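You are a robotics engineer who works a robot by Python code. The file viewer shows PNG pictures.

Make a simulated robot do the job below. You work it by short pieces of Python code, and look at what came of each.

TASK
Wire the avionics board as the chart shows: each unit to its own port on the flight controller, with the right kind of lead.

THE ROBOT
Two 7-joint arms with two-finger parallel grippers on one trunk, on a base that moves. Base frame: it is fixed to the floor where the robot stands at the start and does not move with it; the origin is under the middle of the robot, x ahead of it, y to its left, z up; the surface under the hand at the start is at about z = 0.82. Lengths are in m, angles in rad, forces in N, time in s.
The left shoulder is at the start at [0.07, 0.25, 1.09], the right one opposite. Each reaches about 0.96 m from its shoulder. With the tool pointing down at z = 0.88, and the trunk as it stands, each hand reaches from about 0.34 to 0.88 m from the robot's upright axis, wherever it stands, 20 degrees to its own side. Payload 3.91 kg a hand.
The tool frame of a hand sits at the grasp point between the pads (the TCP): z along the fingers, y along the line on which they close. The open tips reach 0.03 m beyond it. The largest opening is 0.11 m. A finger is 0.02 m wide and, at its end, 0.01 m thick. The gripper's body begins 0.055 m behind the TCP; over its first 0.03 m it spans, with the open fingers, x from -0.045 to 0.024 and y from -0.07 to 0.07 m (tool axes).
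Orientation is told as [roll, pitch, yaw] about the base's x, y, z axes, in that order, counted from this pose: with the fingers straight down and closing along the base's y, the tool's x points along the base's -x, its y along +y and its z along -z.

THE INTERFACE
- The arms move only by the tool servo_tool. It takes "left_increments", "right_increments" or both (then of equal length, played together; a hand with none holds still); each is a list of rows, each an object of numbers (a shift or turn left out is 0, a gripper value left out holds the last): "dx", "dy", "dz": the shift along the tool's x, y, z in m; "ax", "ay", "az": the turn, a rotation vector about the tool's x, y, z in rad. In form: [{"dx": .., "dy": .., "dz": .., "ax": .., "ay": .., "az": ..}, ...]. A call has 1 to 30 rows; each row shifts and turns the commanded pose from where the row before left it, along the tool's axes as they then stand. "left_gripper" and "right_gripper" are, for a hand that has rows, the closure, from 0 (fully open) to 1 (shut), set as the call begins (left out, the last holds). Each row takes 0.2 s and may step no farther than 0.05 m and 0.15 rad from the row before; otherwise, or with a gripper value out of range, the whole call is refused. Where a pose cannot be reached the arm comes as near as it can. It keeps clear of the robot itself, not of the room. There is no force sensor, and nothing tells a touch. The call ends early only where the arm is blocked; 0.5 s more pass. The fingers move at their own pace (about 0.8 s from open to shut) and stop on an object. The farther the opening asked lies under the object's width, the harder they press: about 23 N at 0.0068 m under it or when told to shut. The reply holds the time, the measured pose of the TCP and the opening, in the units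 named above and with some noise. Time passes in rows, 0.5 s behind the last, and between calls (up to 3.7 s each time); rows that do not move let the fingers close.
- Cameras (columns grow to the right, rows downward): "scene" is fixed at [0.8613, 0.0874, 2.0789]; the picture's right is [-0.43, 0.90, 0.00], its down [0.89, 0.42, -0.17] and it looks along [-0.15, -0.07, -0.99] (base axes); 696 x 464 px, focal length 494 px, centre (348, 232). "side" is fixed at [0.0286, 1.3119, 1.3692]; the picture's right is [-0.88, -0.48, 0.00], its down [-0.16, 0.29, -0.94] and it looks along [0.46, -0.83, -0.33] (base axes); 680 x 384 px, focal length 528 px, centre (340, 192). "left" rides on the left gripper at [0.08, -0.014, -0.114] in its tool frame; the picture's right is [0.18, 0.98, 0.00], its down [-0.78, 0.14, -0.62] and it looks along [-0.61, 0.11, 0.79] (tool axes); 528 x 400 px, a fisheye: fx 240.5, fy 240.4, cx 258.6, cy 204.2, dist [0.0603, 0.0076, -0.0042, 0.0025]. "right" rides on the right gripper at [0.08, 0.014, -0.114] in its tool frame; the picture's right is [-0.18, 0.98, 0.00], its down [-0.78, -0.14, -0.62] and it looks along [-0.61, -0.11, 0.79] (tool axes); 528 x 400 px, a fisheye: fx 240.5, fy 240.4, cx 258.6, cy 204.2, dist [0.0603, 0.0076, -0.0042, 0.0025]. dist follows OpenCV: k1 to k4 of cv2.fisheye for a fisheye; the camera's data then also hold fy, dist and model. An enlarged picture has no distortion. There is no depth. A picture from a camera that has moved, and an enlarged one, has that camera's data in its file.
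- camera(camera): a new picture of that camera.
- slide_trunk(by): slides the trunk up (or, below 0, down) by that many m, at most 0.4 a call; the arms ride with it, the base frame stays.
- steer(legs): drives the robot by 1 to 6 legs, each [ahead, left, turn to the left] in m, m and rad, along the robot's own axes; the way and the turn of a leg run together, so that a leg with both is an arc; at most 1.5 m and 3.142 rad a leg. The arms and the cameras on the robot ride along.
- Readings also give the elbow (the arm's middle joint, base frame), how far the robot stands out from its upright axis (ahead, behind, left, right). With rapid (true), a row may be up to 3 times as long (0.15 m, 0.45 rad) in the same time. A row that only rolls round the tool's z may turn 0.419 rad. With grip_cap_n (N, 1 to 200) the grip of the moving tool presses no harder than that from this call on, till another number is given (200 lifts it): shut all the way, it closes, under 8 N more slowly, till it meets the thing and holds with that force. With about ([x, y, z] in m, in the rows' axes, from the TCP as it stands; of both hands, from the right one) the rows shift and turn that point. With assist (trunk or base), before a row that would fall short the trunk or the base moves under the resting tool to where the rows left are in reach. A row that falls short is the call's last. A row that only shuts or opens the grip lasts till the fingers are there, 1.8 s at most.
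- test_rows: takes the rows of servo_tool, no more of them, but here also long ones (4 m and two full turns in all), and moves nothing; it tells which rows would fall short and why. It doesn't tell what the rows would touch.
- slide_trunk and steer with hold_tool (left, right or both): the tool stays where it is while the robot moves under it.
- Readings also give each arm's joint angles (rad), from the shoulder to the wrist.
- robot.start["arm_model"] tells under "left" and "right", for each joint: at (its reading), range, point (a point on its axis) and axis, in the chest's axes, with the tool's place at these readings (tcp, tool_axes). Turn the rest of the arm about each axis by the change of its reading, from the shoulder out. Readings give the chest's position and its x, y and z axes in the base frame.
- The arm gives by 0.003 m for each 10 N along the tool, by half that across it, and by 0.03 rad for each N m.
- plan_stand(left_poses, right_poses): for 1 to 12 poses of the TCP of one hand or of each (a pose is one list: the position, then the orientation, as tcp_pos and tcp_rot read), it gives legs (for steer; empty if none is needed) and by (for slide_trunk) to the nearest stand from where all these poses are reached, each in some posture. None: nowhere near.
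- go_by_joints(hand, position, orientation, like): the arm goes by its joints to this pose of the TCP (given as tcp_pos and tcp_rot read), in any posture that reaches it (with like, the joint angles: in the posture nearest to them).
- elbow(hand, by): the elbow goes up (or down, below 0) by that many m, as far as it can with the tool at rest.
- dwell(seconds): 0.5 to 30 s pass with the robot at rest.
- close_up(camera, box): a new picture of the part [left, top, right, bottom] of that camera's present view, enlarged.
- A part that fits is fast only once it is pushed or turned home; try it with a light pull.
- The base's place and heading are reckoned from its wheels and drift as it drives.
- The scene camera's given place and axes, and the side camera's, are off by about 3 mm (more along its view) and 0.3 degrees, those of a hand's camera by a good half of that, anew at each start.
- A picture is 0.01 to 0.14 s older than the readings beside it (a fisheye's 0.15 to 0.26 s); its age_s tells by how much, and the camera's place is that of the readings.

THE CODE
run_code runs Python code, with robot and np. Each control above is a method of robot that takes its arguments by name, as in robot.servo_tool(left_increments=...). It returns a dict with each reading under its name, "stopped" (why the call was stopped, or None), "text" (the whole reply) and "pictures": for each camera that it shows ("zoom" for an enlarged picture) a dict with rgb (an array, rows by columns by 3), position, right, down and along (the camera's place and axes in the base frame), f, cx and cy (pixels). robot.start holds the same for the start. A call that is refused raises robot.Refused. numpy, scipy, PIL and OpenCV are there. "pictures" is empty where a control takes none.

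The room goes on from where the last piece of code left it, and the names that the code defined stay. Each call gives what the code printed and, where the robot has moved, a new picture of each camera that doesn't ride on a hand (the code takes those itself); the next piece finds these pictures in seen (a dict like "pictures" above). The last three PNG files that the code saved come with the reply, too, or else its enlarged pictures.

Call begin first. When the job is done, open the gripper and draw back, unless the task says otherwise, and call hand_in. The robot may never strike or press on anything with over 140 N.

Request:
begin()

```text
The code runs in /workdir/runs/start0.
clock: 0.0
left_tcp_pos: [0.5664, 0.0677, 1.1664]
left_tcp_rot: [0.001, 0.003, -0.001]
left_width: 0.11
left_joint angles: [1.834, 0.368, -1.229, 1.508, -1.332, 2.011, -1.904]
left_elbow: [0.4365, 0.3764, 1.1934]
right_tcp_pos: [0.4789, -0.3223, 1.0799]
right_tcp_rot: [0.001, 0.001, 0.0]
right_width: 0.1097
right_joint angles: [1.62, 1.065, -1.112, 2.004, -1.325, 2.011, -2.143]
right_elbow: [0.28, -0.5909, 1.1089]
trunk travel left (down, up): [-0.525, 0.415]
robot x, y, heading: [-0.0014, -0.0039, -0.002]
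stands out: [0.618, 0.29, 0.456, 0.674]
chest position: [0.0045, -0.0012, 1.0887]
chest axes: [[1.0, 0.0, -0.0039], [0.0, 1.0, 0.001], [0.0039, -0.001, 1.0]]
at 0 s; pictures: scene, side
```

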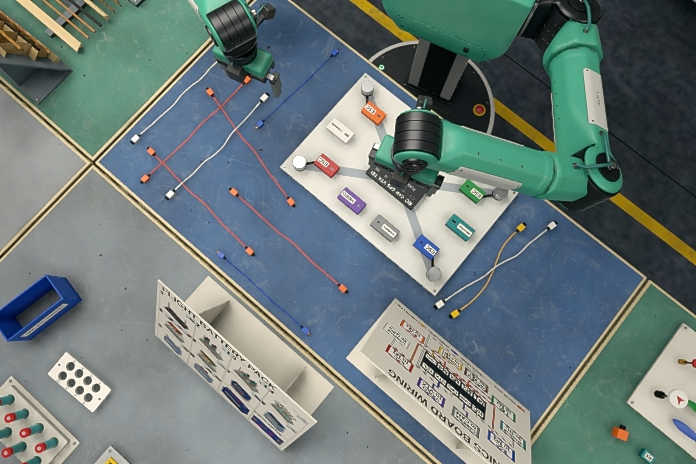

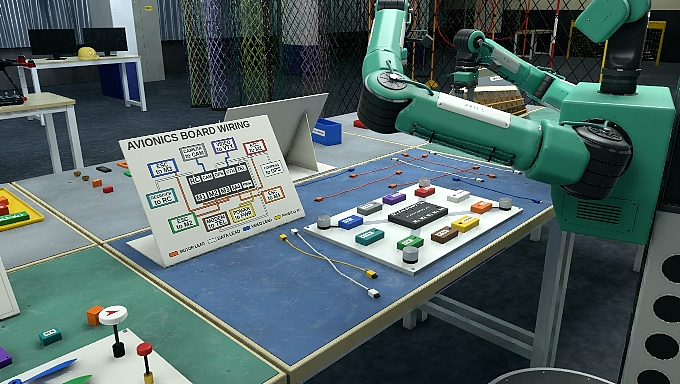

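```python
import numpy as np, cv2
from PIL import Image
def save(p,name): Image.fromarray(p['rgb']).save(name)
r=robot.close_up(camera='side',box=[110,105,310,275]); save(r['pictures']['zoom'],'a.png')
print({k:v for k,v in r['pictures']['zoom'].items() if k!='rgb'}, r['pictures']['zoom']['rgb'].shape)
r=robot.close_up(camera='side',box=[290,170,530,290]); save(r['pictures']['zoom'],'b.png')
r=robot.close_up(camera='scene',box=[270,60,530,310]); save(r['pictures']['zoom'],'c.png')
print(robot.start.keys())
print(robot.start['arm_model'])
print([m for m in dir(robot) if not m.startswith('_')])
```

```text
{'position': array([0.0286, 1.3119, 1.3692]), 'right': array([-0.8762, -0.482 ,  0.    ]), 'down': array([-0.1588,  0.2886, -0.9442]), 'along': array([ 0.4551, -0.8273, -0.3294]), 'f': 1191.6, 'cx': 633.6, 'cy': 196.5, 'age_s': 0.066} (384, 680, 3)
dict_keys(['stopped', 'text', 'clock', 'left_tcp_pos', 'left_tcp_rot', 'left_width', 'left_joint angles', 'left_elbow', 'right_tcp_pos', 'right_tcp_rot', 'right_width', 'right_joint angles', 'right_elbow', 'trunk travel left (down, up)', 'robot x, y, heading', 'stands out', 'chest position', 'chest axes', 'pictures', 'arm_model'])
{'left': {'at': [1.83434, 0.36809, -1.22836, 1.50849, -1.33151, 2.01079, -1.90468], 'range': [[-1.15192, 2.96706], [-0.40143, 2.56563], [-2.56563, 2.56563], [0.03491, 2.51327], [-2.86234, 2.86234], [-2.00713, 2.00713], [-3.00197, 3.00197]], 'point': [[0.0658, 0.1755, 0.0004], [0.0658, 0.2511, 0.0003], [0.1737, 0.2943, 0.0299], [0.4305, 0.3776, 0.1071], [0.4829, 0.2847, 0.1623], [0.5568, 0.0698, 0.2702], [0.5571, 0.0697, 0.2152]], 'axis': [[0.0, -1.0, 0.001], [-0.2643, 0.001, 0.9644], [-0.8998, -0.3601, -0.2463], [0.3655, -0.3142, -0.8761], [-0.2936, 0.8543, -0.4289], [0.9447, 0.3277, 0.0061], [-0.0068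, 0.0011, 1.0]], 'slides': [False, False, False, False, False, False, False], 'tcp': [0.5581, 0.0696, 0.0802], 'tool_axes': [[-1.0, 0.0, -0.0068], [0.0, 1.0, -0.0011], [0.0068, -0.0011, -1.0]]}, 'right': {'at': [1.61932, 1.06517, -1.11108, 2.00329, -1.32436, 2.01062, -2.14292], 'range': [[-1.15192, 2.96706], [-0.40143, 2.56563], [-2.56563, 2.56563], [0.03491, 2.51327], [-2.86234, 2.86234], [-2.00713, 2.00713], [-3.00197, 3.00197]], 'point': [[0.0658, -0.1733, 0.0008], [0.0658, -0.2489, 0.0008], [0.1238, -0.3539, 0.004], [0.2744, -0.5901, 0.021], [0.3472, -0.5123, 0.0763], [0.4697, -0.3207, 0.184], [0.4701, -0.3208, 0.129]], 'axis': [[0.0, -1.0, 0.001], [0.0524, -0.001, -0.9986], [0.4836, -0.8749, 0.0263], [-0.4347, -0.214, 0.8748], [0.487, 0.7612, 0.4282], [-0.8407, 0.5415, -0.0064], [0.0068, -0.0012, -1.0]], 'slides': [False, False, False, False, False, False, False], 'tcp': [0.471, -0.321, -0.006], 'tool_axes': [[-1.0, 0.0, -0.0068], [0.0, 1.0, -0.0012], [0.0068, -0.0012, -1.0]]}}
['Refused', 'start']
at 0 s; pictures: a.png, b.png, c.png
```

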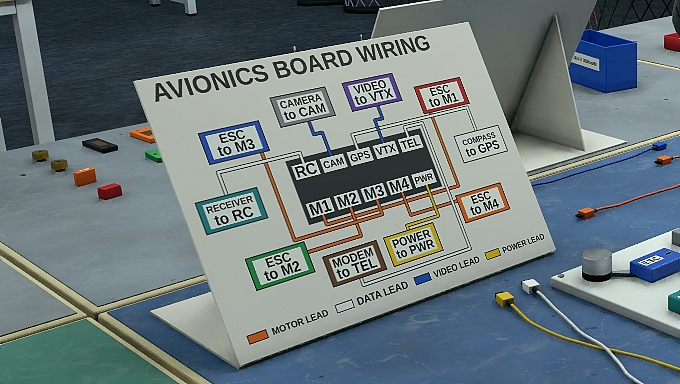

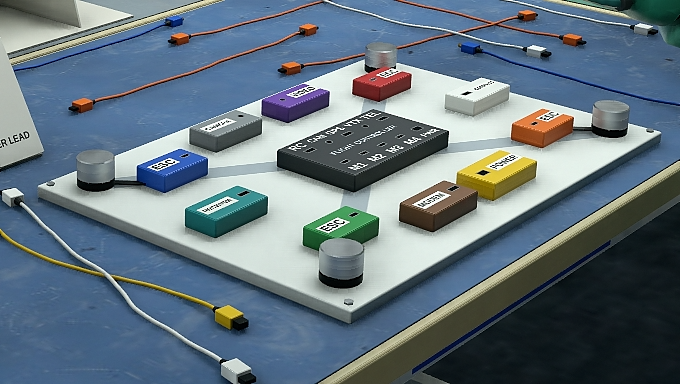

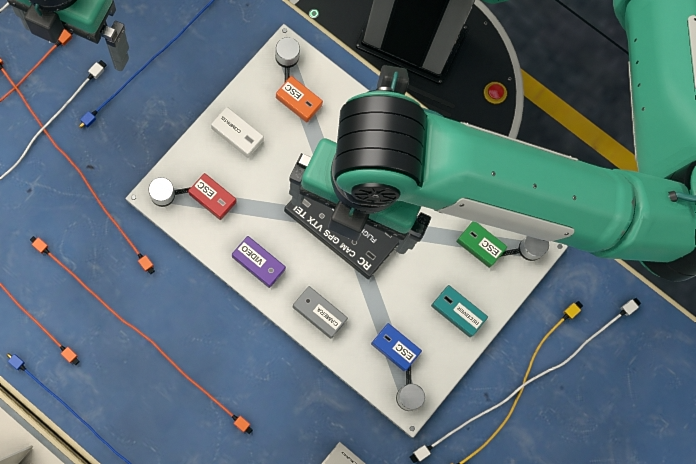

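```python
r=robot.close_up(camera='side',box=[140,125,295,240]); save(r['pictures']['zoom'],'a.png')
r=robot.camera(camera='left'); save(r['pictures']['left'],'b.png'); print({k:v for k,v in r['pictures']['left'].items() if k!='rgb'})
r=robot.camera(camera='right'); save(r['pictures']['right'],'c.png')
print(r['text'])
```

```text
{'position': array([0.4869, 0.0524, 1.28  ]), 'right': array([-1.777e-01,  9.841e-01, -9.000e-04]), 'down': array([0.7759, 0.1407, 0.6149]), 'along': array([ 0.6053,  0.1085, -0.7886]), 'f': 240.5, 'cx': 258.6, 'cy': 204.2, 'fy': 240.4, 'dist': array([ 0.0603,  0.0076, -0.0042,  0.0025]), 'model': 'fisheye', 'age_s': 0.176}
taken
at 0 s; pictures: a.png, b.png, c.png
```

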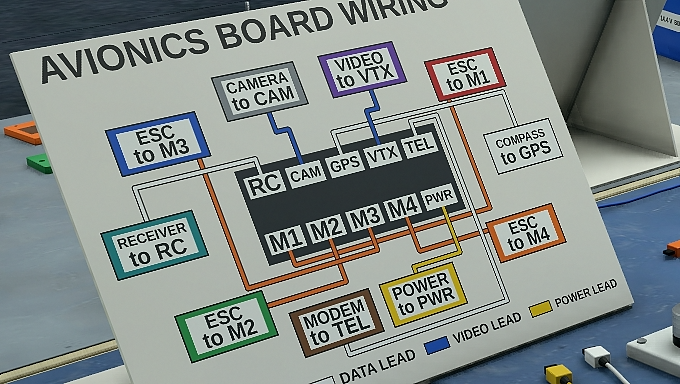

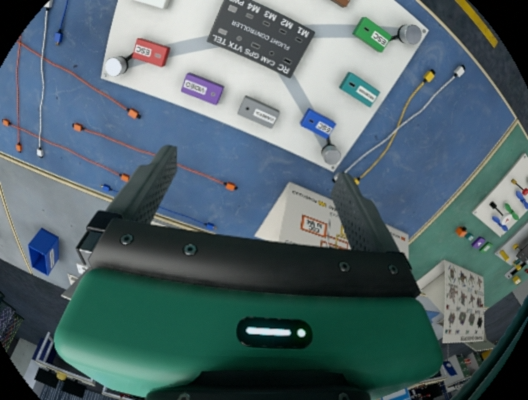

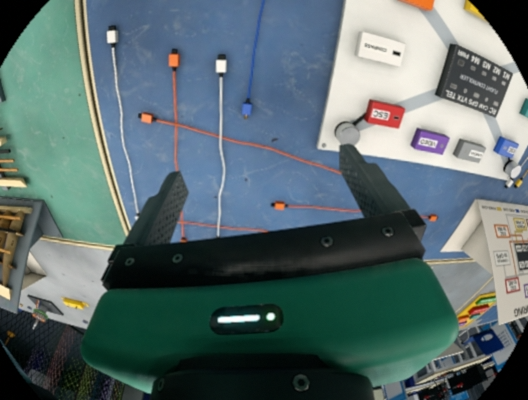

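```python
from scipy.spatial.transform import Rotation as Rot
R0=np.diag([-1.,1.,-1.])
def rpy2R(rpy): return Rot.from_euler('xyz',rpy).as_matrix()@R0
def R2rpy(R): return Rot.from_matrix(R@R0.T).as_euler('xyz')
def ray(p,uv):
    uv=np.array(uv,float)
    if p.get('model')=='fisheye':
        K=np.array([[p['f'],0,p['cx']],[0,p['fy'],p['cy']],[0,0,1]])
        x=(uv[0]-p['cx'])/p['f']; y=(uv[1]-p['cy'])/p['fy']; td=np.hypot(x,y); th=td; k=p['dist']
        for i in range(20):
            th=td/(1+k[0]*th**2+k[1]*th**4+k[2]*th**6+k[3]*th**8)
        v=np.array([x/td*np.sin(th),y/td*np.sin(th),np.cos(th)]) if td>1e-9 else np.array([0,0,1.])
    else:
        v=np.array([(uv[0]-p['cx'])/p['f'],(uv[1]-p['cy'])/p['f'],1])
    d=v[0]*np.array(p['right'])+v[1]*np.array(p['down'])+v[2]*np.array(p['along'])
    return np.array(p['position'],float),d/np.linalg.norm(d)
def hit(p,uv,z):
    o,d=ray(p,uv); return o+d*(z-o[2])/d[2]
def proj(p,X):
    X=np.array(X,float); v=X-np.array(p['position'])
    a=v@np.array(p['right']); b=v@np.array(p['down']); c=v@np.array(p['along'])
    if p.get('model')=='fisheye':
        rr=np.hypot(a,b); th=np.arctan2(rr,c); k=p['dist']
        td=th*(1+k[0]*th**2+k[1]*th**4+k[2]*th**6+k[3]*th**8)
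        return np.stack([p['cx']+p['f']*td*a/np.maximum(rr,1e-12),p['cy']+p['fy']*td*b/np.maximum(rr,1e-12)],-1)
    return np.stack([p['cx']+p['f']*a/c,p['cy']+p['f']*b/c],-1)
def tri(obs):
    A=np.zeros((3,3));b=np.zeros(3)
    for p,uv in obs:
        o,d=ray(p,uv); M=np.eye(3)-np.outer(d,d); A+=M; b+=M@o
    X=np.linalg.solve(A,b)
    return X,[np.round(proj(p,X)-np.array(uv),1) for p,uv in obs]
def zoom(cam,box,name=None):
    p=robot.close_up(camera=cam,box=[int(round(b)) for b in box])['pictures']['zoom']
    if name: save(p,name)
    return p
np.set_printoptions(precision=4,suppress=True,linewidth=150)
z1=zoom('right',[95,15,275,135],'a.png')
z2=zoom('side',[355,265,415,305],'b.png')
z3=zoom('scene',[110,40,360,340],'c.png')
print({k:v for k,v in z1.items() if k!='rgb'},z1['rgb'].shape)
```

```text
{'position': array([ 0.4018, -0.3087,  1.193 ]), 'right': array([0.1777, 0.9841, 0.0013]), 'down': array([ 0.776 , -0.1409,  0.6149]), 'along': array([ 0.6053, -0.1081, -0.7887]), 'f': 500.9, 'cx': 486.5, 'cy': 619.3, 'age_s': 0.209} (528, 528, 3)
at 0 s; pictures: a.png, b.png, c.png
```

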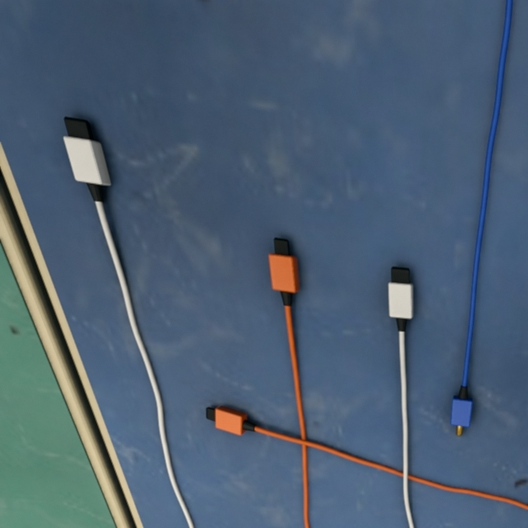

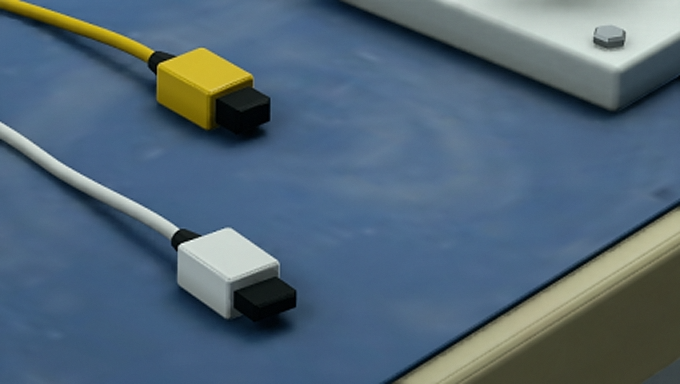

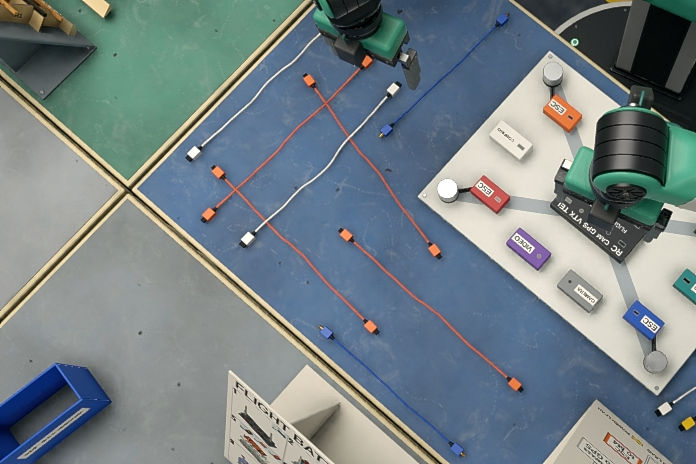

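```python
import time,datetime
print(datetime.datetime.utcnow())
rs=[robot.dwell(seconds=0.5) for i in range(6)]
for r in rs: print(r['clock'],r['left_tcp_pos'],r['left_tcp_rot'],r['right_tcp_pos'],r['right_tcp_rot'],r['left_width'],r['robot x, y, heading'],r['chest position'])
print(rs[-1]['left_joint angles'])
r=robot.camera(camera='left'); print(r.keys())
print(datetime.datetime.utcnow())
```

```text
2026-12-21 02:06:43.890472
0.5 [0.567, 0.0668, 1.1662] [0.001, 0.003, -0.001] [0.4787, -0.3227, 1.0797] [0.001, 0.001, 0.0] 0.11 [-0.0014, -0.0039, -0.002] [0.0045, -0.0013, 1.0887]
1.0 [0.5671, 0.0669, 1.1662] [0.001, 0.003, -0.001] [0.479, -0.3222, 1.0796] [0.001, 0.001, 0.0] 0.11 [-0.0014, -0.0039, -0.002] [0.0045, -0.0012, 1.0887]
1.5 [0.5672, 0.067, 1.1661] [0.001, 0.003, -0.001] [0.479, -0.3222, 1.0796] [0.001, 0.001, 0.0] 0.11 [-0.0014, -0.0039, -0.002] [0.0045, -0.0012, 1.0887]
2.0 [0.5672, 0.067, 1.1661] [0.001, 0.003, -0.001] [0.479, -0.3222, 1.0796] [0.001, 0.001, 0.0] 0.11 [-0.0014, -0.0039, -0.002] [0.0045, -0.0012, 1.0887]
2.5 [0.5672, 0.067, 1.1661] [0.001, 0.003, -0.001] [0.479, -0.3222, 1.0796] [0.001, 0.001, 0.0] 0.11 [-0.0014, -0.0039, -0.002] [0.0045, -0.0012, 1.0887]
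3.1 [0.5672, 0.067, 1.1661] [0.001, 0.003, -0.001] [0.479, -0.3222, 1.0796] [0.001, 0.001, 0.0] 0.11 [-0.0014, -0.0039, -0.002] [0.0045, -0.0012, 1.0887]
[1.834, 0.368, -1.229, 1.51, -1.33, 2.012, -1.904]
dict_keys(['stopped', 'text', 'taken', 'pictures'])
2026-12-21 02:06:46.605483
at 3 s; pictures: scene, side
```

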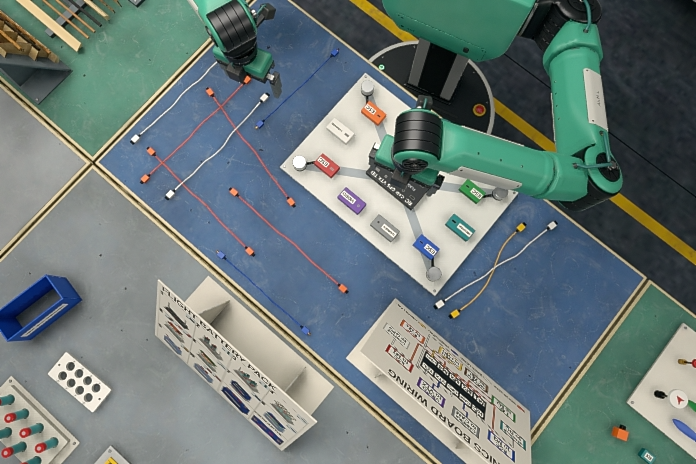

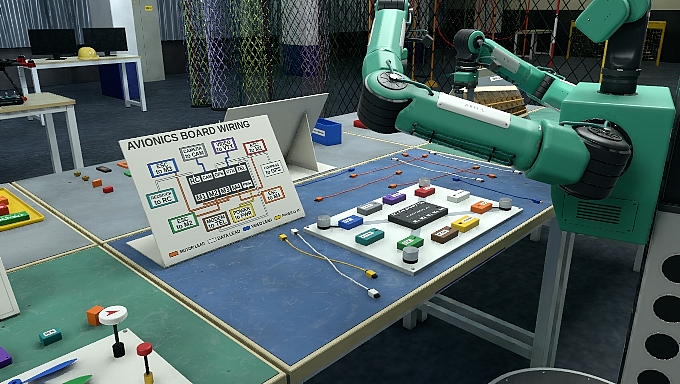

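```python
S=seen['scene']; SD=seen['side']
for n,uv in dict(c1=(365,73),c2=(279,165),c3=(435,295),c4=(518,193),fc=(405,178),w1a=(136,138),o1a=(145,179),o2a=(151,151),o2b=(250,251),w2a=(170,195),w2b=(265,97),o3a=(210,91),o3b=(292,202),o4a=(233,191),o4b=(343,289),b1a=(259,124),b1b=(335,53),b2a=(220,255),b2b=(305,330),w3a=(440,304),w3b=(552,226),ya=(455,314),yb=(521,228),ch1=(395,298),ch2=(531,417),ch3=(347,357),bk1=(207,277),bk2=(333,388),t1=(97,162),t2=(646,279)).items():
    print(n,hit(S,uv,0.825))
ST={'last':rs[-1]}
def pose(h,r=None):
    r=r or ST['last']
    return np.array(r[h+'_tcp_pos']),rpy2R(r[h+'_tcp_rot'])
def upd(r):
    ST['last']=r
    if r['stopped']: print('STOPPED:',r['stopped'])
    return r
def rows_between(p0,Ra,p1,Rb,step=0.04,astep=0.12,nmin=1):
    rv=Rot.from_matrix(Ra.T@Rb).as_rotvec()
    n=max(nmin,int(np.ceil(np.linalg.norm(p1-p0)/step)),int(np.ceil(np.linalg.norm(rv)/astep)))
    rows=[];R=Ra.copy()
    for i in range(n):
        d=R.T@((p1-p0)/n); a=rv/n
        rows.append(dict(dx=float(d[0]),dy=float(d[1]),dz=float(d[2]),ax=float(a[0]),ay=float(a[1]),az=float(a[2])))
        R=R@Rot.from_rotvec(a).as_matrix()
    return rows
def play(h,rows,grip=None,**kw):
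    r=None
    for i in range(0,len(rows),30):
        a={h+'_increments':rows[i:i+30]}
        if grip is not None: a[h+'_gripper']=float(grip)
        r=upd(robot.servo_tool(**a,**kw))
        if r['stopped']: break
    return r
def goto(h,p,R=None,grip=None,step=0.04,astep=0.12,v=True,**kw):
    p0,Ra=pose(h); p=np.array(p,float)
    if R is None: R=Ra
    r=play(h,rows_between(p0,Ra,p,R,step,astep),grip,**kw)
    p1,R1=pose(h)
    if v: print(h,'at',p1,'err mm',np.round((p1-p)*1000,1),'rot err',np.round(Rot.from_matrix(R1@R.T).as_rotvec(),3),'w',r[h+'_width'])
    return r
def test(h,p,R):
    p0,Ra=pose(h)
    r=robot.test_rows(**{h+'_increments':rows_between(p0,Ra,np.array(p,float),R,0.2,0.5)})
    return r['text']
print(test('left',[0.45,0.05,0.98],rpy2R([0,0.4,0])))
```

```text
c1 [ 0.2473 -0.1536  0.825 ]
c2 [ 0.5809 -0.2476  0.825 ]
c3 [0.7158 0.2608 0.825 ]
c4 [0.3805 0.3499 0.825 ]
fc [0.4704 0.0669 0.825 ]
w1a [ 0.6778 -0.6251  0.825 ]
o1a [ 0.766  -0.5477  0.825 ]
o2a [ 0.6922 -0.5712  0.825 ]
o2b [ 0.8168 -0.2113  0.825 ]
w2a [ 0.7757 -0.4676  0.825 ]
w2b [ 0.4266 -0.368   0.825 ]
o3a [ 0.4752 -0.5104  0.825 ]
o3b [ 0.6556 -0.1719  0.825 ]
o4a [ 0.6955 -0.3242  0.825 ]
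o4b [0.8018 0.0451 0.825 ]
b1a [ 0.5021 -0.3474  0.825 ]
b1b [ 0.2292 -0.2531  0.825 ]
b2a [ 0.8589 -0.2758  0.825 ]
b2b [0.934  0.0035 0.825 ]
w3a [0.7309 0.2812 0.825 ]
w3b [0.4241 0.4621 0.825 ]
ya [0.7375 0.325  0.825 ]
yb [0.4634 0.3919 0.825 ]
ch1 [0.7659 0.173  0.825 ]
ch2 [0.8842 0.5883 0.825 ]
ch3 [0.9481 0.126  0.825 ]
bk1 [ 0.9227 -0.2791  0.825 ]
bk2 [1.0292 0.1268 0.825 ]
t1 [ 0.78  -0.685  0.825]
t2 [0.4492 0.7271 0.825 ]
every row is in reach
at 3 s; pictures: scene, side
```

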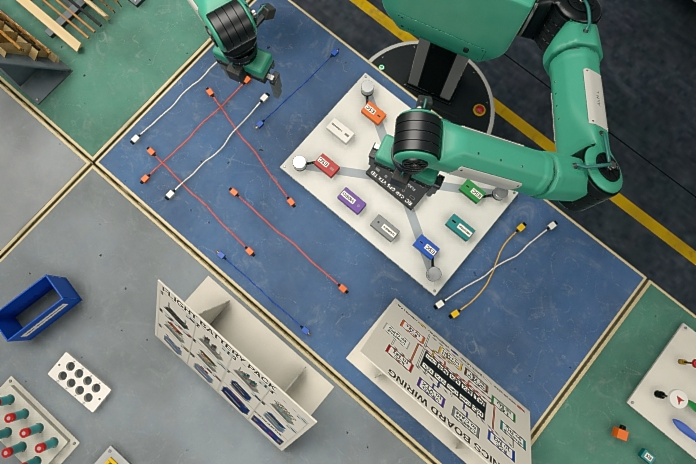

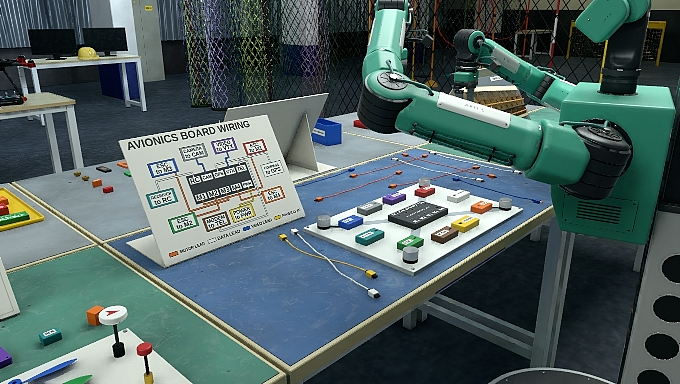

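```python
def pic(cam,name=None):
    p=robot.camera(camera=cam)['pictures'][cam]
    if name: save(p,name)
    return p
def zoomat(cam,X,half,name=None,p=None):
    p=p or pic(cam)
    uv=proj(p,X); H,W=p['rgb'].shape[:2]
    b=[max(0,uv[0]-half),max(0,uv[1]-half),min(W,uv[0]+half),min(H,uv[1]+half)]
    return zoom(cam,b,name)
goto('left',[0.50,0.05,0.95],rpy2R([0,0,-0.26]))
robot.dwell(seconds=0.5)
L1=pic('left','a.png')
Z1=zoomat('left',[0.481,0.052,0.85],85,'b.png',L1)
print({k:v for k,v in Z1.items() if k!='rgb'},Z1['rgb'].shape)
```

```text
left at [0.4971 0.0497 0.9508] err mm [-2.9 -0.3  0.8] rot err [-0.001  0.001  0.006] w 0.11
{'position': array([0.4181, 0.0579, 1.065 ]), 'right': array([0.0764, 0.997 , 0.002 ]), 'down': array([ 0.7867, -0.0616,  0.6142]), 'along': array([ 0.6126, -0.0454, -0.7891]), 'f': 605.5, 'cx': 269.2, 'cy': 543.4, 'age_s': 0.16} (528, 528, 3)
at 6 s; pictures: scene, side, a.png, b.png
```

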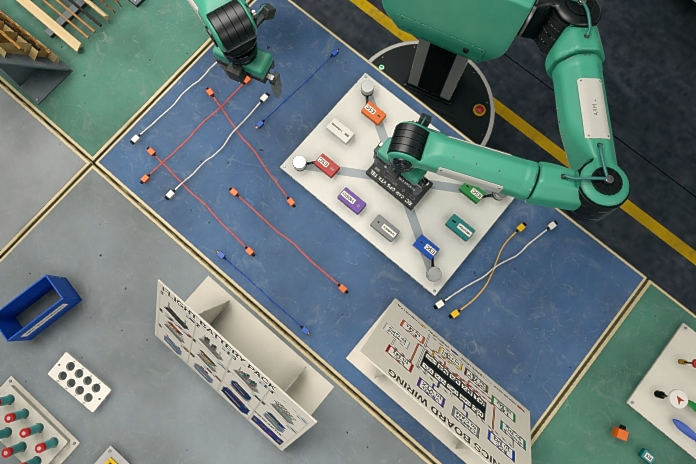

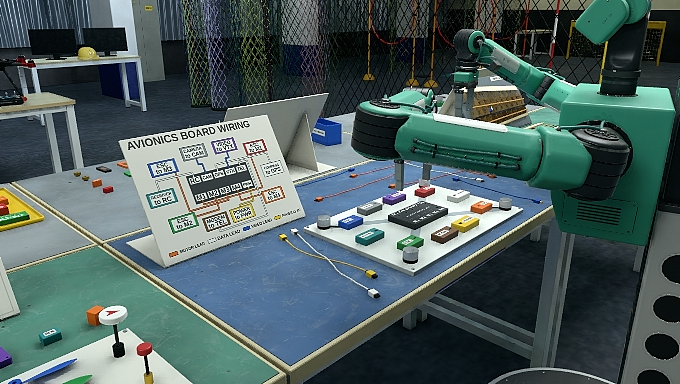

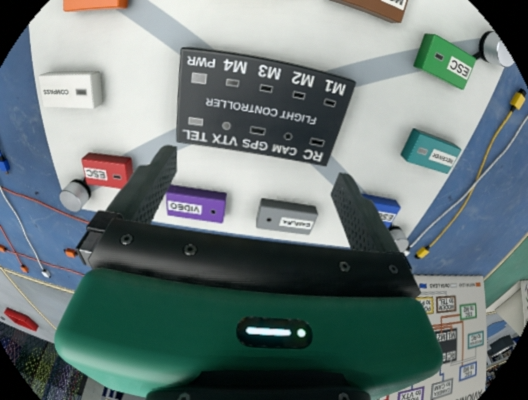

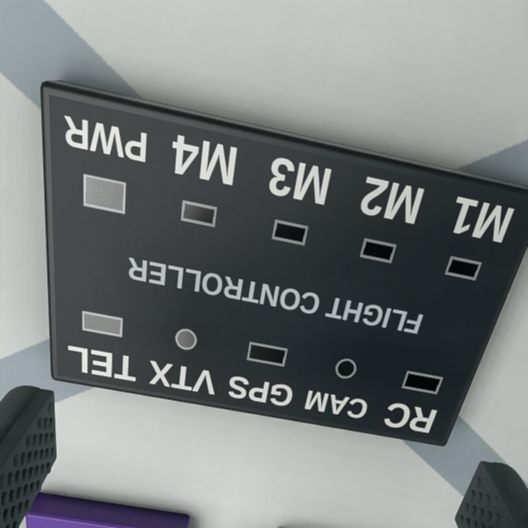

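```python
def ortho(p,c,z,half,res,yaw=0.0):
    # top view: picture up = +u (yaw dir), picture left = +v
    hx,hy=(half,half) if np.isscalar(half) else half
    nu,nv=int(round(2*hx/res)),int(round(2*hy/res))
    u=hx-(np.arange(nu)+0.5)*res; v=hy-(np.arange(nv)+0.5)*res
    U,V=np.meshgrid(u,v,indexing='ij')
    cs,sn=np.cos(yaw),np.sin(yaw)
    X=np.stack([c[0]+U*cs-V*sn,c[1]+U*sn+V*cs,np.full_like(U,z)],-1)
    uv=proj(p,X).astype(np.float32)
    img=cv2.remap(p['rgb'],uv[...,0],uv[...,1],cv2.INTER_CUBIC)
    def back(col,row):
        uu=hx-(row+0.5)*res; vv=hy-(col+0.5)*res
        return np.array([c[0]+uu*cs-vv*sn,c[1]+uu*sn+vv*cs,z])
    return img,back
views=[(L1,Z1,ST['last'])]
for p,rp in [([0.56,0.03,0.95],[0,0.35,-0.26]),([0.50,0.12,0.95],[0,0.1,-0.26]),([0.47,-0.01,0.93],[0,0.1,-0.26])]:
    goto('left',p,rpy2R(rp)); upd(robot.dwell(seconds=0.5))
    L=pic('left'); Z=zoomat('left',[0.481,0.052,0.85],95,None,L); views.append((L,Z,ST['last']))
save(views[1][1],'a.png');save(views[2][1],'b.png');save(views[3][1],'c.png')
```

```text
left at [0.5619 0.0319 0.9496] err mm [ 1.9  1.9 -0.4] rot err [-0.    -0.001 -0.004] w 0.11
left at [0.4986 0.1184 0.9489] err mm [-1.4 -1.6 -1.1] rot err [-0.001 -0.005 -0.002] w 0.11
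left at [ 0.4725 -0.0088  0.9306] err mm [2.5 1.2 0.6] rot err [ 0.001 -0.002 -0.002] w 0.11
at 11 s; pictures: scene, side, a.png, b.png, c.png
```

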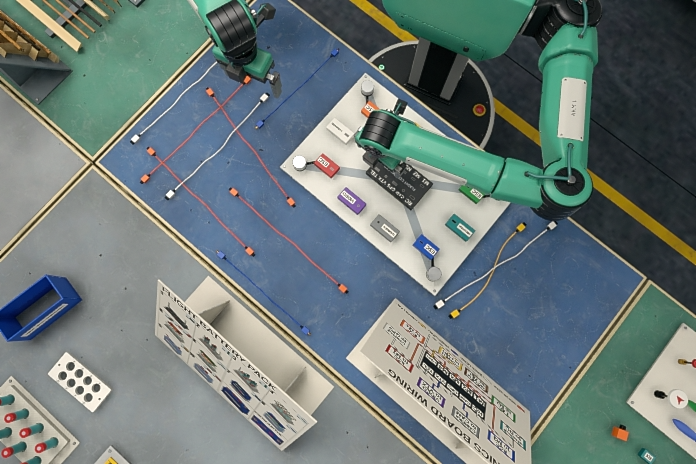

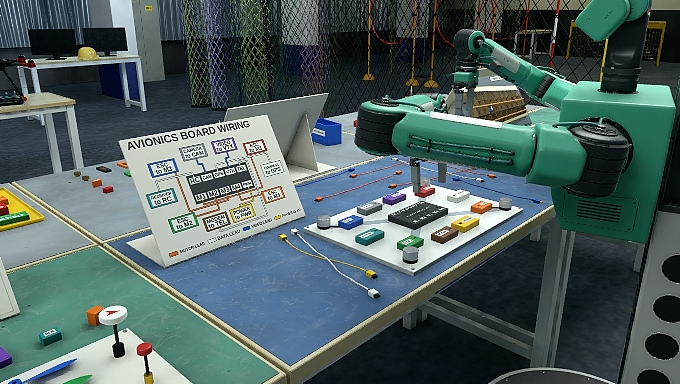

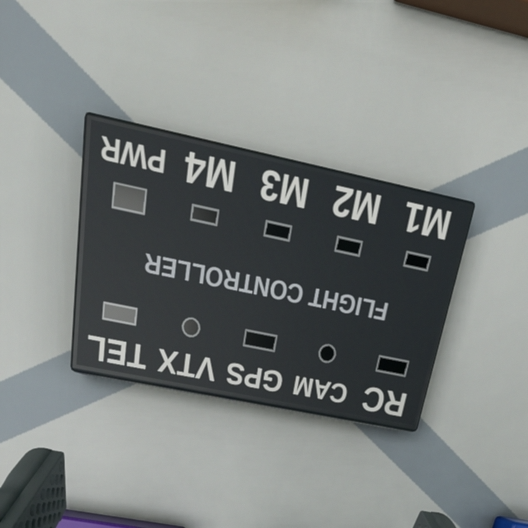

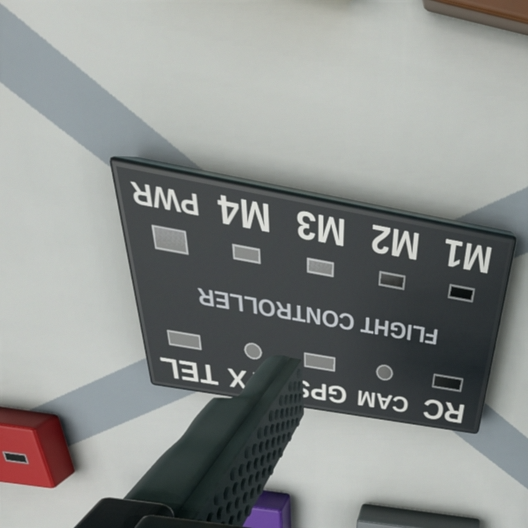

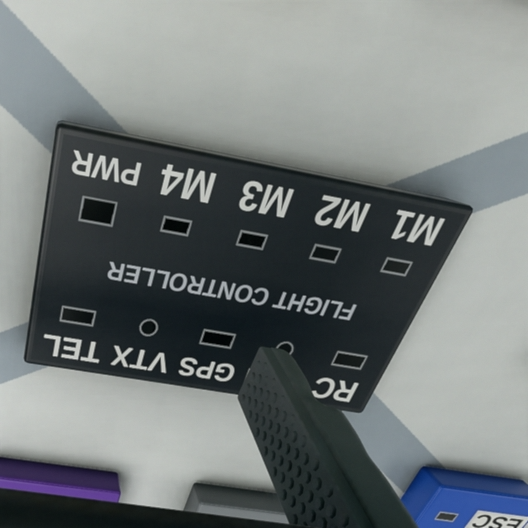

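```python
pts={'PWR':[(104,194),(128.5,198.5),(170.5,240),(97.5,212)],
'M4':[(198.5,213.5),(204,215),(246,254),(175.5,226)],
'M3':[(290,232.5),(277.5,230.5),(320,267.5),(252,240)],
'M2':[(377.5,250.5),(348.5,246),(392,280.5),(325,253.5)],
'M1':[(463,268),(417.5,261),(461,293),(396,266.5)],
'TEL':[(102.5,324),(119.5,314),(184,340),(77.5,316)],
'VTX':[(186,339),(191,327.5),(253,351),(149,327.5)],
'GPS':[(267,354),(260,340.5),(319.5,361.5),(217,338.5)],
'CAM':[(345.5,368.5),(327,353.5),(384.5,372.5),None],
'RC':[(422,382.5),(392,366),(447.5,382.5),(349,360)]}
FC={}
for n,l in pts.items():
    X,res=tri([(views[i][1],uv) for i,uv in enumerate(l) if uv]); FC[n]=X; print(n,X,res)
d=FC['M1']-FC['PWR']; print(np.linalg.norm(d)/4,np.arctan2(d[1],d[0])-np.pi/2, np.linalg.norm(FC['M1']-FC['RC']))
```

```text
PWR [0.4437 0.0049 0.8543] [array([-3.4,  1.1]), array([0.4, 1.3]), array([ 0.2, -3.3]), array([1.8, 1.6])]
M4 [0.4511 0.0327 0.8543] [array([-3.7,  0.9]), array([0.1, 1.1]), array([ 0.6, -3.4]), array([2., 2.])]
M3 [0.4584 0.0607 0.8546] [array([-3.6,  0.7]), array([0.1, 1.2]), array([ 0.6, -3.4]), array([2. , 2.1])]
M2 [0.4659 0.0885 0.8542] [array([-3. ,  0.6]), array([-0.2,  1.5]), array([ 0.4, -3.4]), array([2.1, 2. ])]
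M1 [0.4733 0.1164 0.8542] [array([-3.3,  0.5]), array([-0.6,  1.4]), array([ 0.8, -3.3]), array([2.4, 2.1])]
TEL [ 0.4821 -0.0053  0.8542] [array([-3.4,  0.8]), array([-0. ,  0.8]), array([ 1., -3.]), array([1.8, 2. ])]
VTX [0.4894 0.0227 0.8543] [array([-2.9,  0.8]), array([-0. ,  0.8]), array([ 0.8, -3. ]), array([1.5, 2. ])]
GPS [0.4968 0.0504 0.8541] [array([-3. ,  0.3]), array([-0.2,  1.1]), array([ 0.7, -2.8]), array([2., 2.])]
CAM [0.5041 0.0784 0.8563] [array([-1.8,  2.1]), array([1.3, 0.2]), array([ 0.1, -1.9])]
RC [0.5117 0.1062 0.8542] [array([-2.9,  0.1]), array([-0. ,  1.2]), array([ 0.5, -2.9]), array([2. , 2.1])]
0.028846887559091223 -0.25954978131356277 0.03977879940014104
at 11 s; pictures: none, as the robot has not moved
```

```python
def toolR(z,xh):
    z=np.array(z,float); z/=np.linalg.norm(z); x=np.array(xh,float); x-=z*(x@z); x/=np.linalg.norm(x)
    return np.stack([x,np.cross(z,x),z],1)
goto('left',[0.47,0.05,1.05],rpy2R([0,0,-0.26]))
print(test('left',[0.55,0.30,1.12],rpy2R([0,-0.6,0.4])))
goto('left',[0.55,0.30,1.12],rpy2R([0,-0.6,0.4]))
upd(robot.dwell(seconds=0.5))
p,R=pose('left')
SD=pic('side')
zoomat('side',p-R[:,2]*0.05,65,'a.png',SD)
S=pic('scene')
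zoomat('scene',p-R[:,2]*0.05,70,'b.png',S)
zb=zoom('scene',[270,60,530,310],'c.png')
```

```text
left at [0.4686 0.0511 1.0511] err mm [-1.4  1.1  1.1] rot err [ 0.001  0.007 -0.001] w 0.11
every row is in reach
left at [0.5487 0.3002 1.1192] err mm [-1.3  0.2 -0.8] rot err [-0.    -0.001  0.003] w 0.11
at 15 s; pictures: scene, side, a.png, b.png, c.png
```

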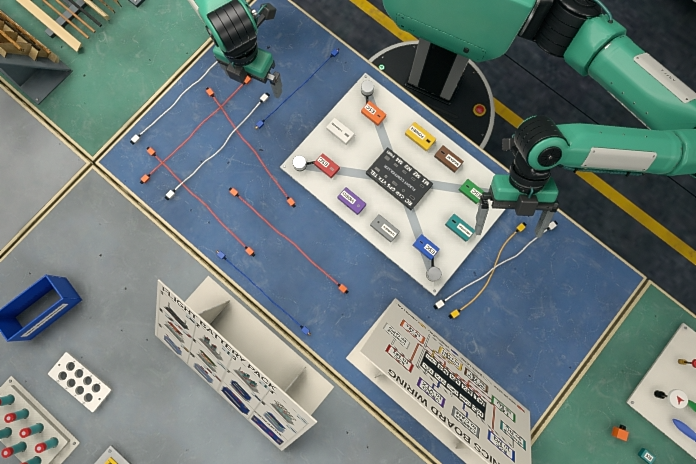

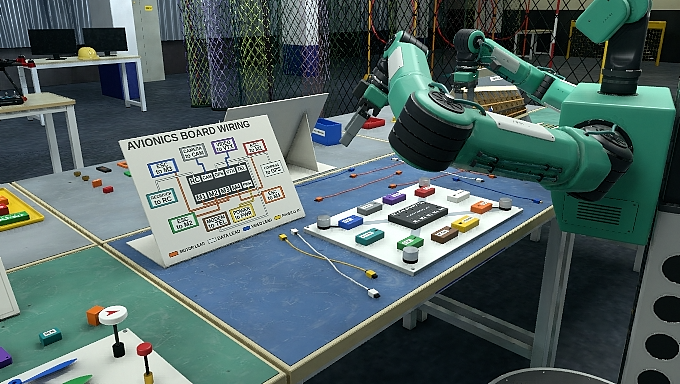

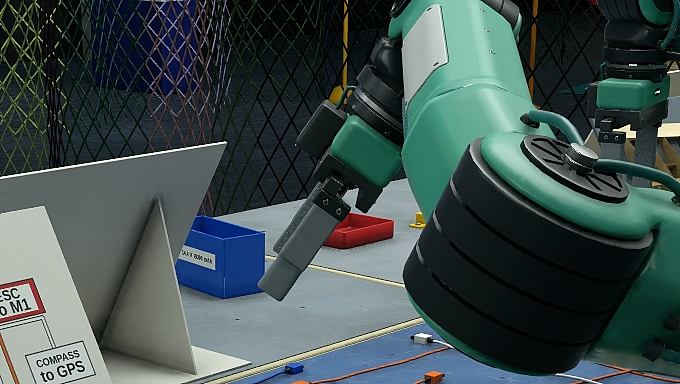

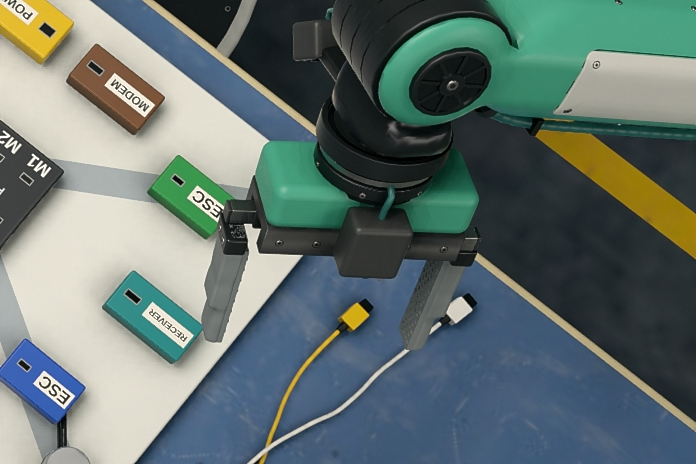

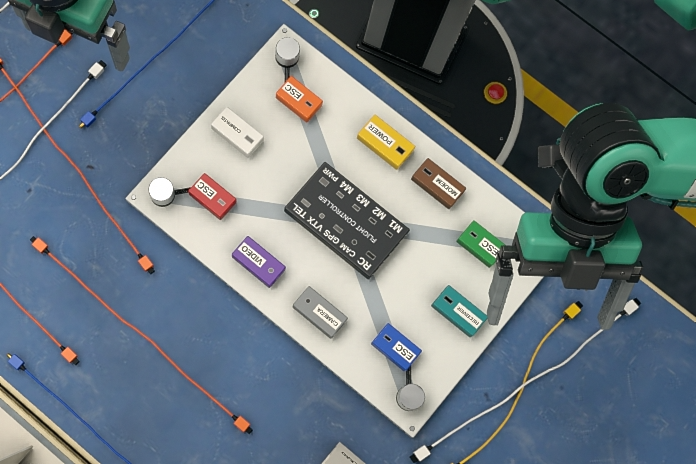

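```python
Rt=toolR([0.9,-0.45,-0.1],[-0.45,-0.9,0])
print(test('left',[0.62,0.15,1.2],Rt))
Rt2=rpy2R([0,-1.3,0.3])
print(test('left',[0.70,0.30,1.25],Rt2))
goto('left',[0.70,0.30,1.25],Rt2,grip=0.85)
upd(robot.dwell(seconds=0.5))
p,R=pose('left')
SD=pic('side')
za=zoomat('side',p-R[:,2]*0.06,65,'a.png',SD)
S=pic('scene')
zb=zoomat('scene',p-R[:,2]*0.06,75,'b.png',S)
pic('left','c.png');
```

```text
every row is in reach
every row is in reach
left at [0.6988 0.3004 1.25  ] err mm [-1.2  0.4  0. ] rot err [-0.001  0.003  0.004] w 0.0169
at 17 s; pictures: scene, side, a.png, b.png, c.png
```

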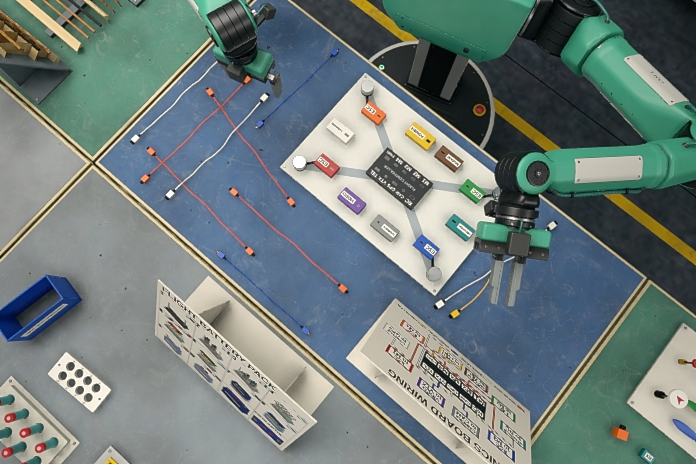

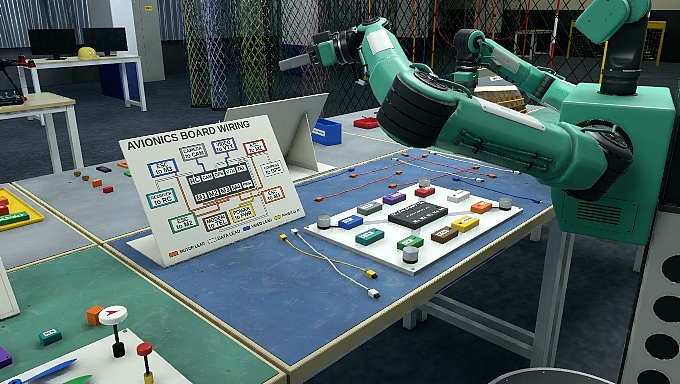

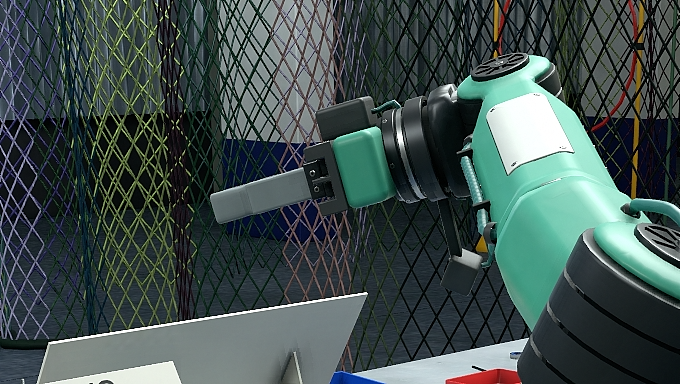

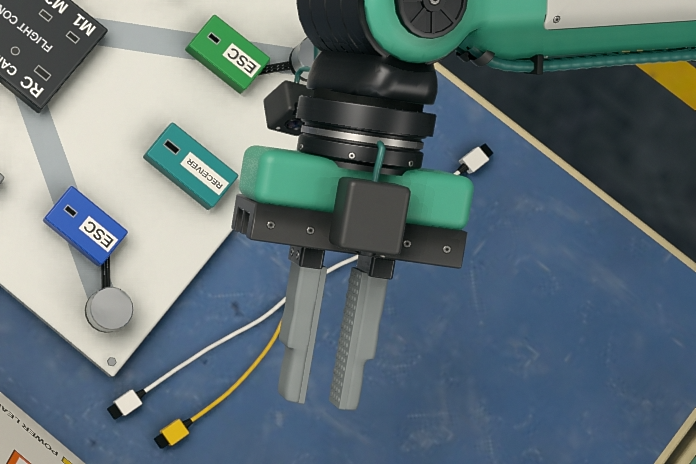

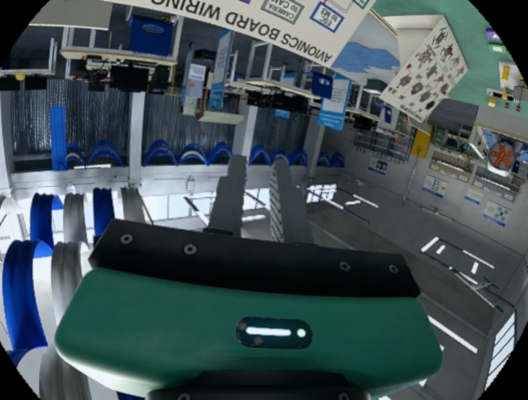

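```python
def planeview(p,o,ex,ey,xr,yr,res,grid=0.01,name=None):
    # picture right = ex, picture down = ey ; ranges in m
    xs=np.arange(xr[0],xr[1],res)+res/2; ys=np.arange(yr[0],yr[1],res)+res/2
    Xg,Yg=np.meshgrid(xs,ys)
    P=np.array(o)+Xg[...,None]*np.array(ex)+Yg[...,None]*np.array(ey)
    uv=proj(p,P).astype(np.float32)
    img=cv2.remap(p['rgb'],uv[...,0],uv[...,1],cv2.INTER_CUBIC)
    if grid:
        ov=img.copy()
        for g in np.arange(np.ceil(xr[0]/grid),np.floor(xr[1]/grid)+1):
            c=int(round((g*grid-xr[0])/res)); cv2.line(ov,(c,0),(c,img.shape[0]),(255,0,0) if g==0 else (255,255,0),1)
            cv2.putText(img,str(int(round(g*grid*1000))),(c+1,10),0,0.33,(255,255,255),1)
        for g in np.arange(np.ceil(yr[0]/grid),np.floor(yr[1]/grid)+1):
            c=int(round((g*grid-yr[0])/res)); cv2.line(ov,(0,c),(img.shape[1],c),(255,0,0) if g==0 else (255,255,0),1)
            cv2.putText(img,str(int(round(g*grid*1000))),(1,c-1),0,0.33,(255,255,255),1)
        img=cv2.addWeighted(img,0.7,ov,0.3,0)
    if name: Image.fromarray(img).save(name)
    return img
planeview(za,p+R[:,1]*0.015,-R[:,2],R[:,0],(-0.05,0.17),(-0.06,0.11),0.00025,name='a.png')
planeview(zb,p-R[:,0]*0.01,R[:,1],R[:,2],(-0.09,0.09),(-0.16,0.05),0.00025,name='b.png')
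zl=zoom('left',[215,135,305,225],'c.png')
```

```text
at 17 s; pictures: a.png, b.png, c.png
```

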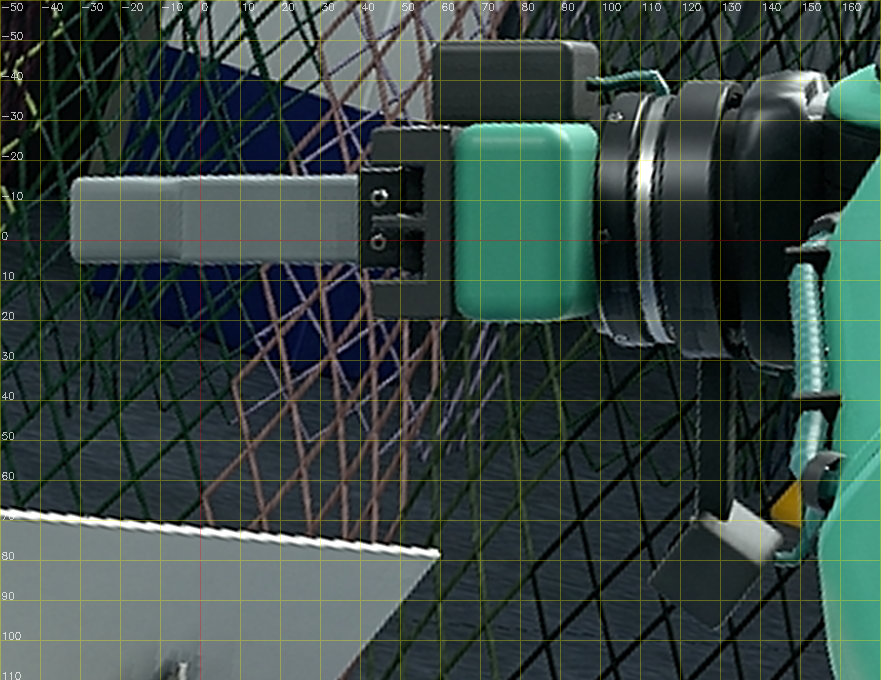

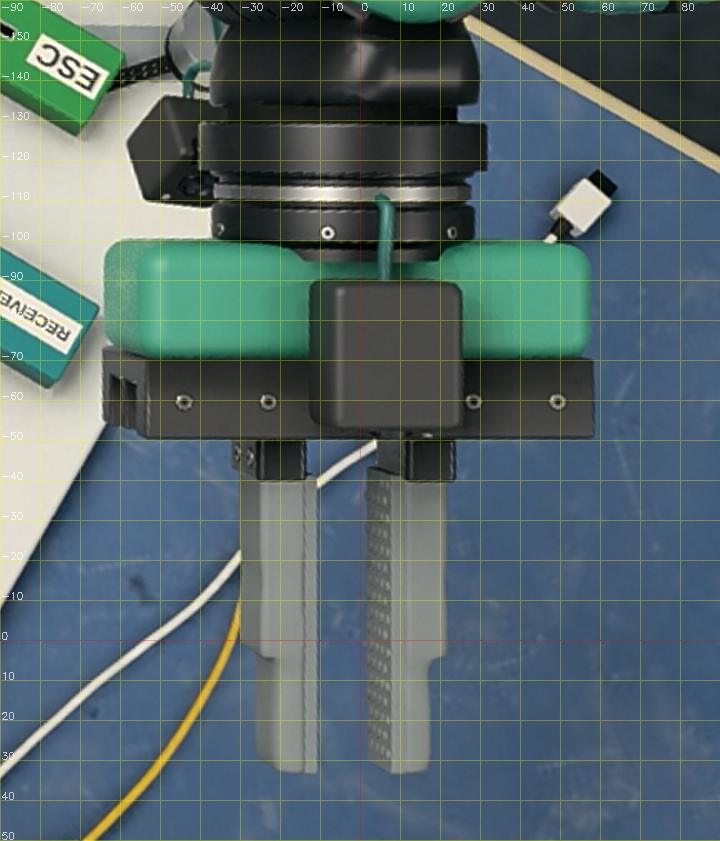

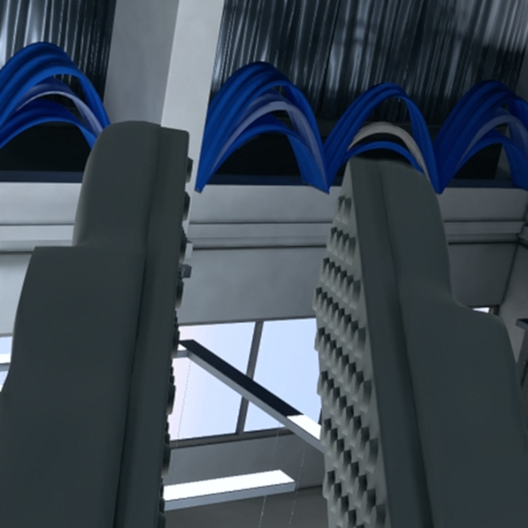

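```python
from scipy.optimize import least_squares
AM=robot.start['arm_model']
def fk(h,q,chest=None):
    m=AM[h]; R=np.eye(3); t=np.zeros(3); pts=[]
    for i in range(7):
        a=np.array(m['axis'][i]); a=a/np.linalg.norm(a); c=np.array(m['point'][i])
        pts.append(R@c+t)
        Ri=Rot.from_rotvec(a*(q[i]-m['at'][i])).as_matrix()
        t=R@(c-Ri@c)+t; R=R@Ri
    p=R@np.array(m['tcp'])+t; Rt=R@np.array(m['tool_axes']).T
    r=chest or ST['last']
    C=np.array(r['chest axes']).T; o=np.array(r['chest position'])
    return C@p+o,C@Rt,[C@x+o for x in pts]
for h in ('left','right'):
    a,b,c=fk(h,ST['last'][h+'_joint angles']); p,R=pose(h); print(a-p,Rot.from_matrix(b@R.T).as_rotvec())
FCc=np.mean([FC[k] for k in ('PWR','M1','TEL','RC')],0); print(FCc)
BY=-0.2595
def settle(): return upd(robot.dwell(seconds=0.5))
CAL={'left':[],'right':[]}
def calview(h,rpy,off=(0.015,0,0.10)):
    R=rpy2R(rpy); p=FCc-R@np.array(off)
    t=test(h,p,R)
    if 'every row' not in t: print(rpy,t); return
    goto(h,p,R,grip=0); r=settle()
    L=pic(h); Z=zoomat(h,FCc,100,None,L); CAL[h].append(dict(L=L,Z=Z,r=r))
goto('left',[0.5,0.1,1.05],rpy2R([0,-0.3,-0.26]),grip=0)
for rpy in [(0,0,BY),(0,-0.6,BY),(0,-0.6,BY-0.6),(0,0,BY-0.9),(0.4,0,BY-0.5),(-0.4,0,BY),(-0.3,-0.3,BY+0.5),(0,0,BY+0.8),(0,0.3,BY)]:
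    calview('left',rpy)
Image.fromarray(np.vstack([np.hstack([cv2.resize(c['Z']['rgb'],(300,300)) for c in CAL['left'][i:i+3]]+[np.zeros((300,300*(3-len(CAL['left'][i:i+3])),3),np.uint8)]) for i in range(0,len(CAL['left']),3)])).save('a.png')
```

```text
[-0.004   0.0012  0.0037] [-0.0014 -0.003  -0.0014]
[-0.0028  0.0016  0.004 ] [ 0.0004 -0.0029 -0.0012]
[0.4777 0.0555 0.8542]
left at [0.5016 0.1005 1.0489] err mm [ 1.6  0.5 -1.1] rot err [ 0.001 -0.    -0.003] w 0.1094
left at [0.4915 0.0525 0.9526] err mm [-0.7  0.8 -1.6] rot err [ 0.    -0.002  0.007] w 0.1094
left at [0.4346 0.0681 0.9448] err mm [-0.5  1.2 -0.4] rot err [ 0.006  0.005 -0.004] w 0.1094
left at [0.4502 0.0879 0.9456] err mm [ 1.3 -1.   0.4] rot err [-0.006 -0.004 -0.001] w 0.1094
left at [0.482  0.0406 0.9547] err mm [-1.7 -1.2  0.5] rot err [-0.001  0.008 -0.004] w 0.1094
left at [0.4621 0.0187 0.9448] err mm [ 0.4  1.7 -1.5] rot err [0.001 0.002 0.004] w 0.1094
left at [0.5036 0.0886 0.9481] err mm [ 1.4 -0.7  1.8] rot err [ 0.005 -0.    -0.002] w 0.1094
left at [0.4569 0.0794 0.951 ] err mm [-0.2 -1.5  1.1] rot err [-0.007  0.001  0.003] w 0.1094
left at [0.4888 0.0653 0.9539] err mm [-1.7  2.  -0.3] rot err [ 0.006 -0.001 -0.007] w 0.1094
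left at [0.521  0.044  0.9452] err mm [ 0.9 -0.3 -0.1] rot err [-0.002  0.006  0.002] w 0.1094
at 40 s; pictures: scene, side, a.png
```

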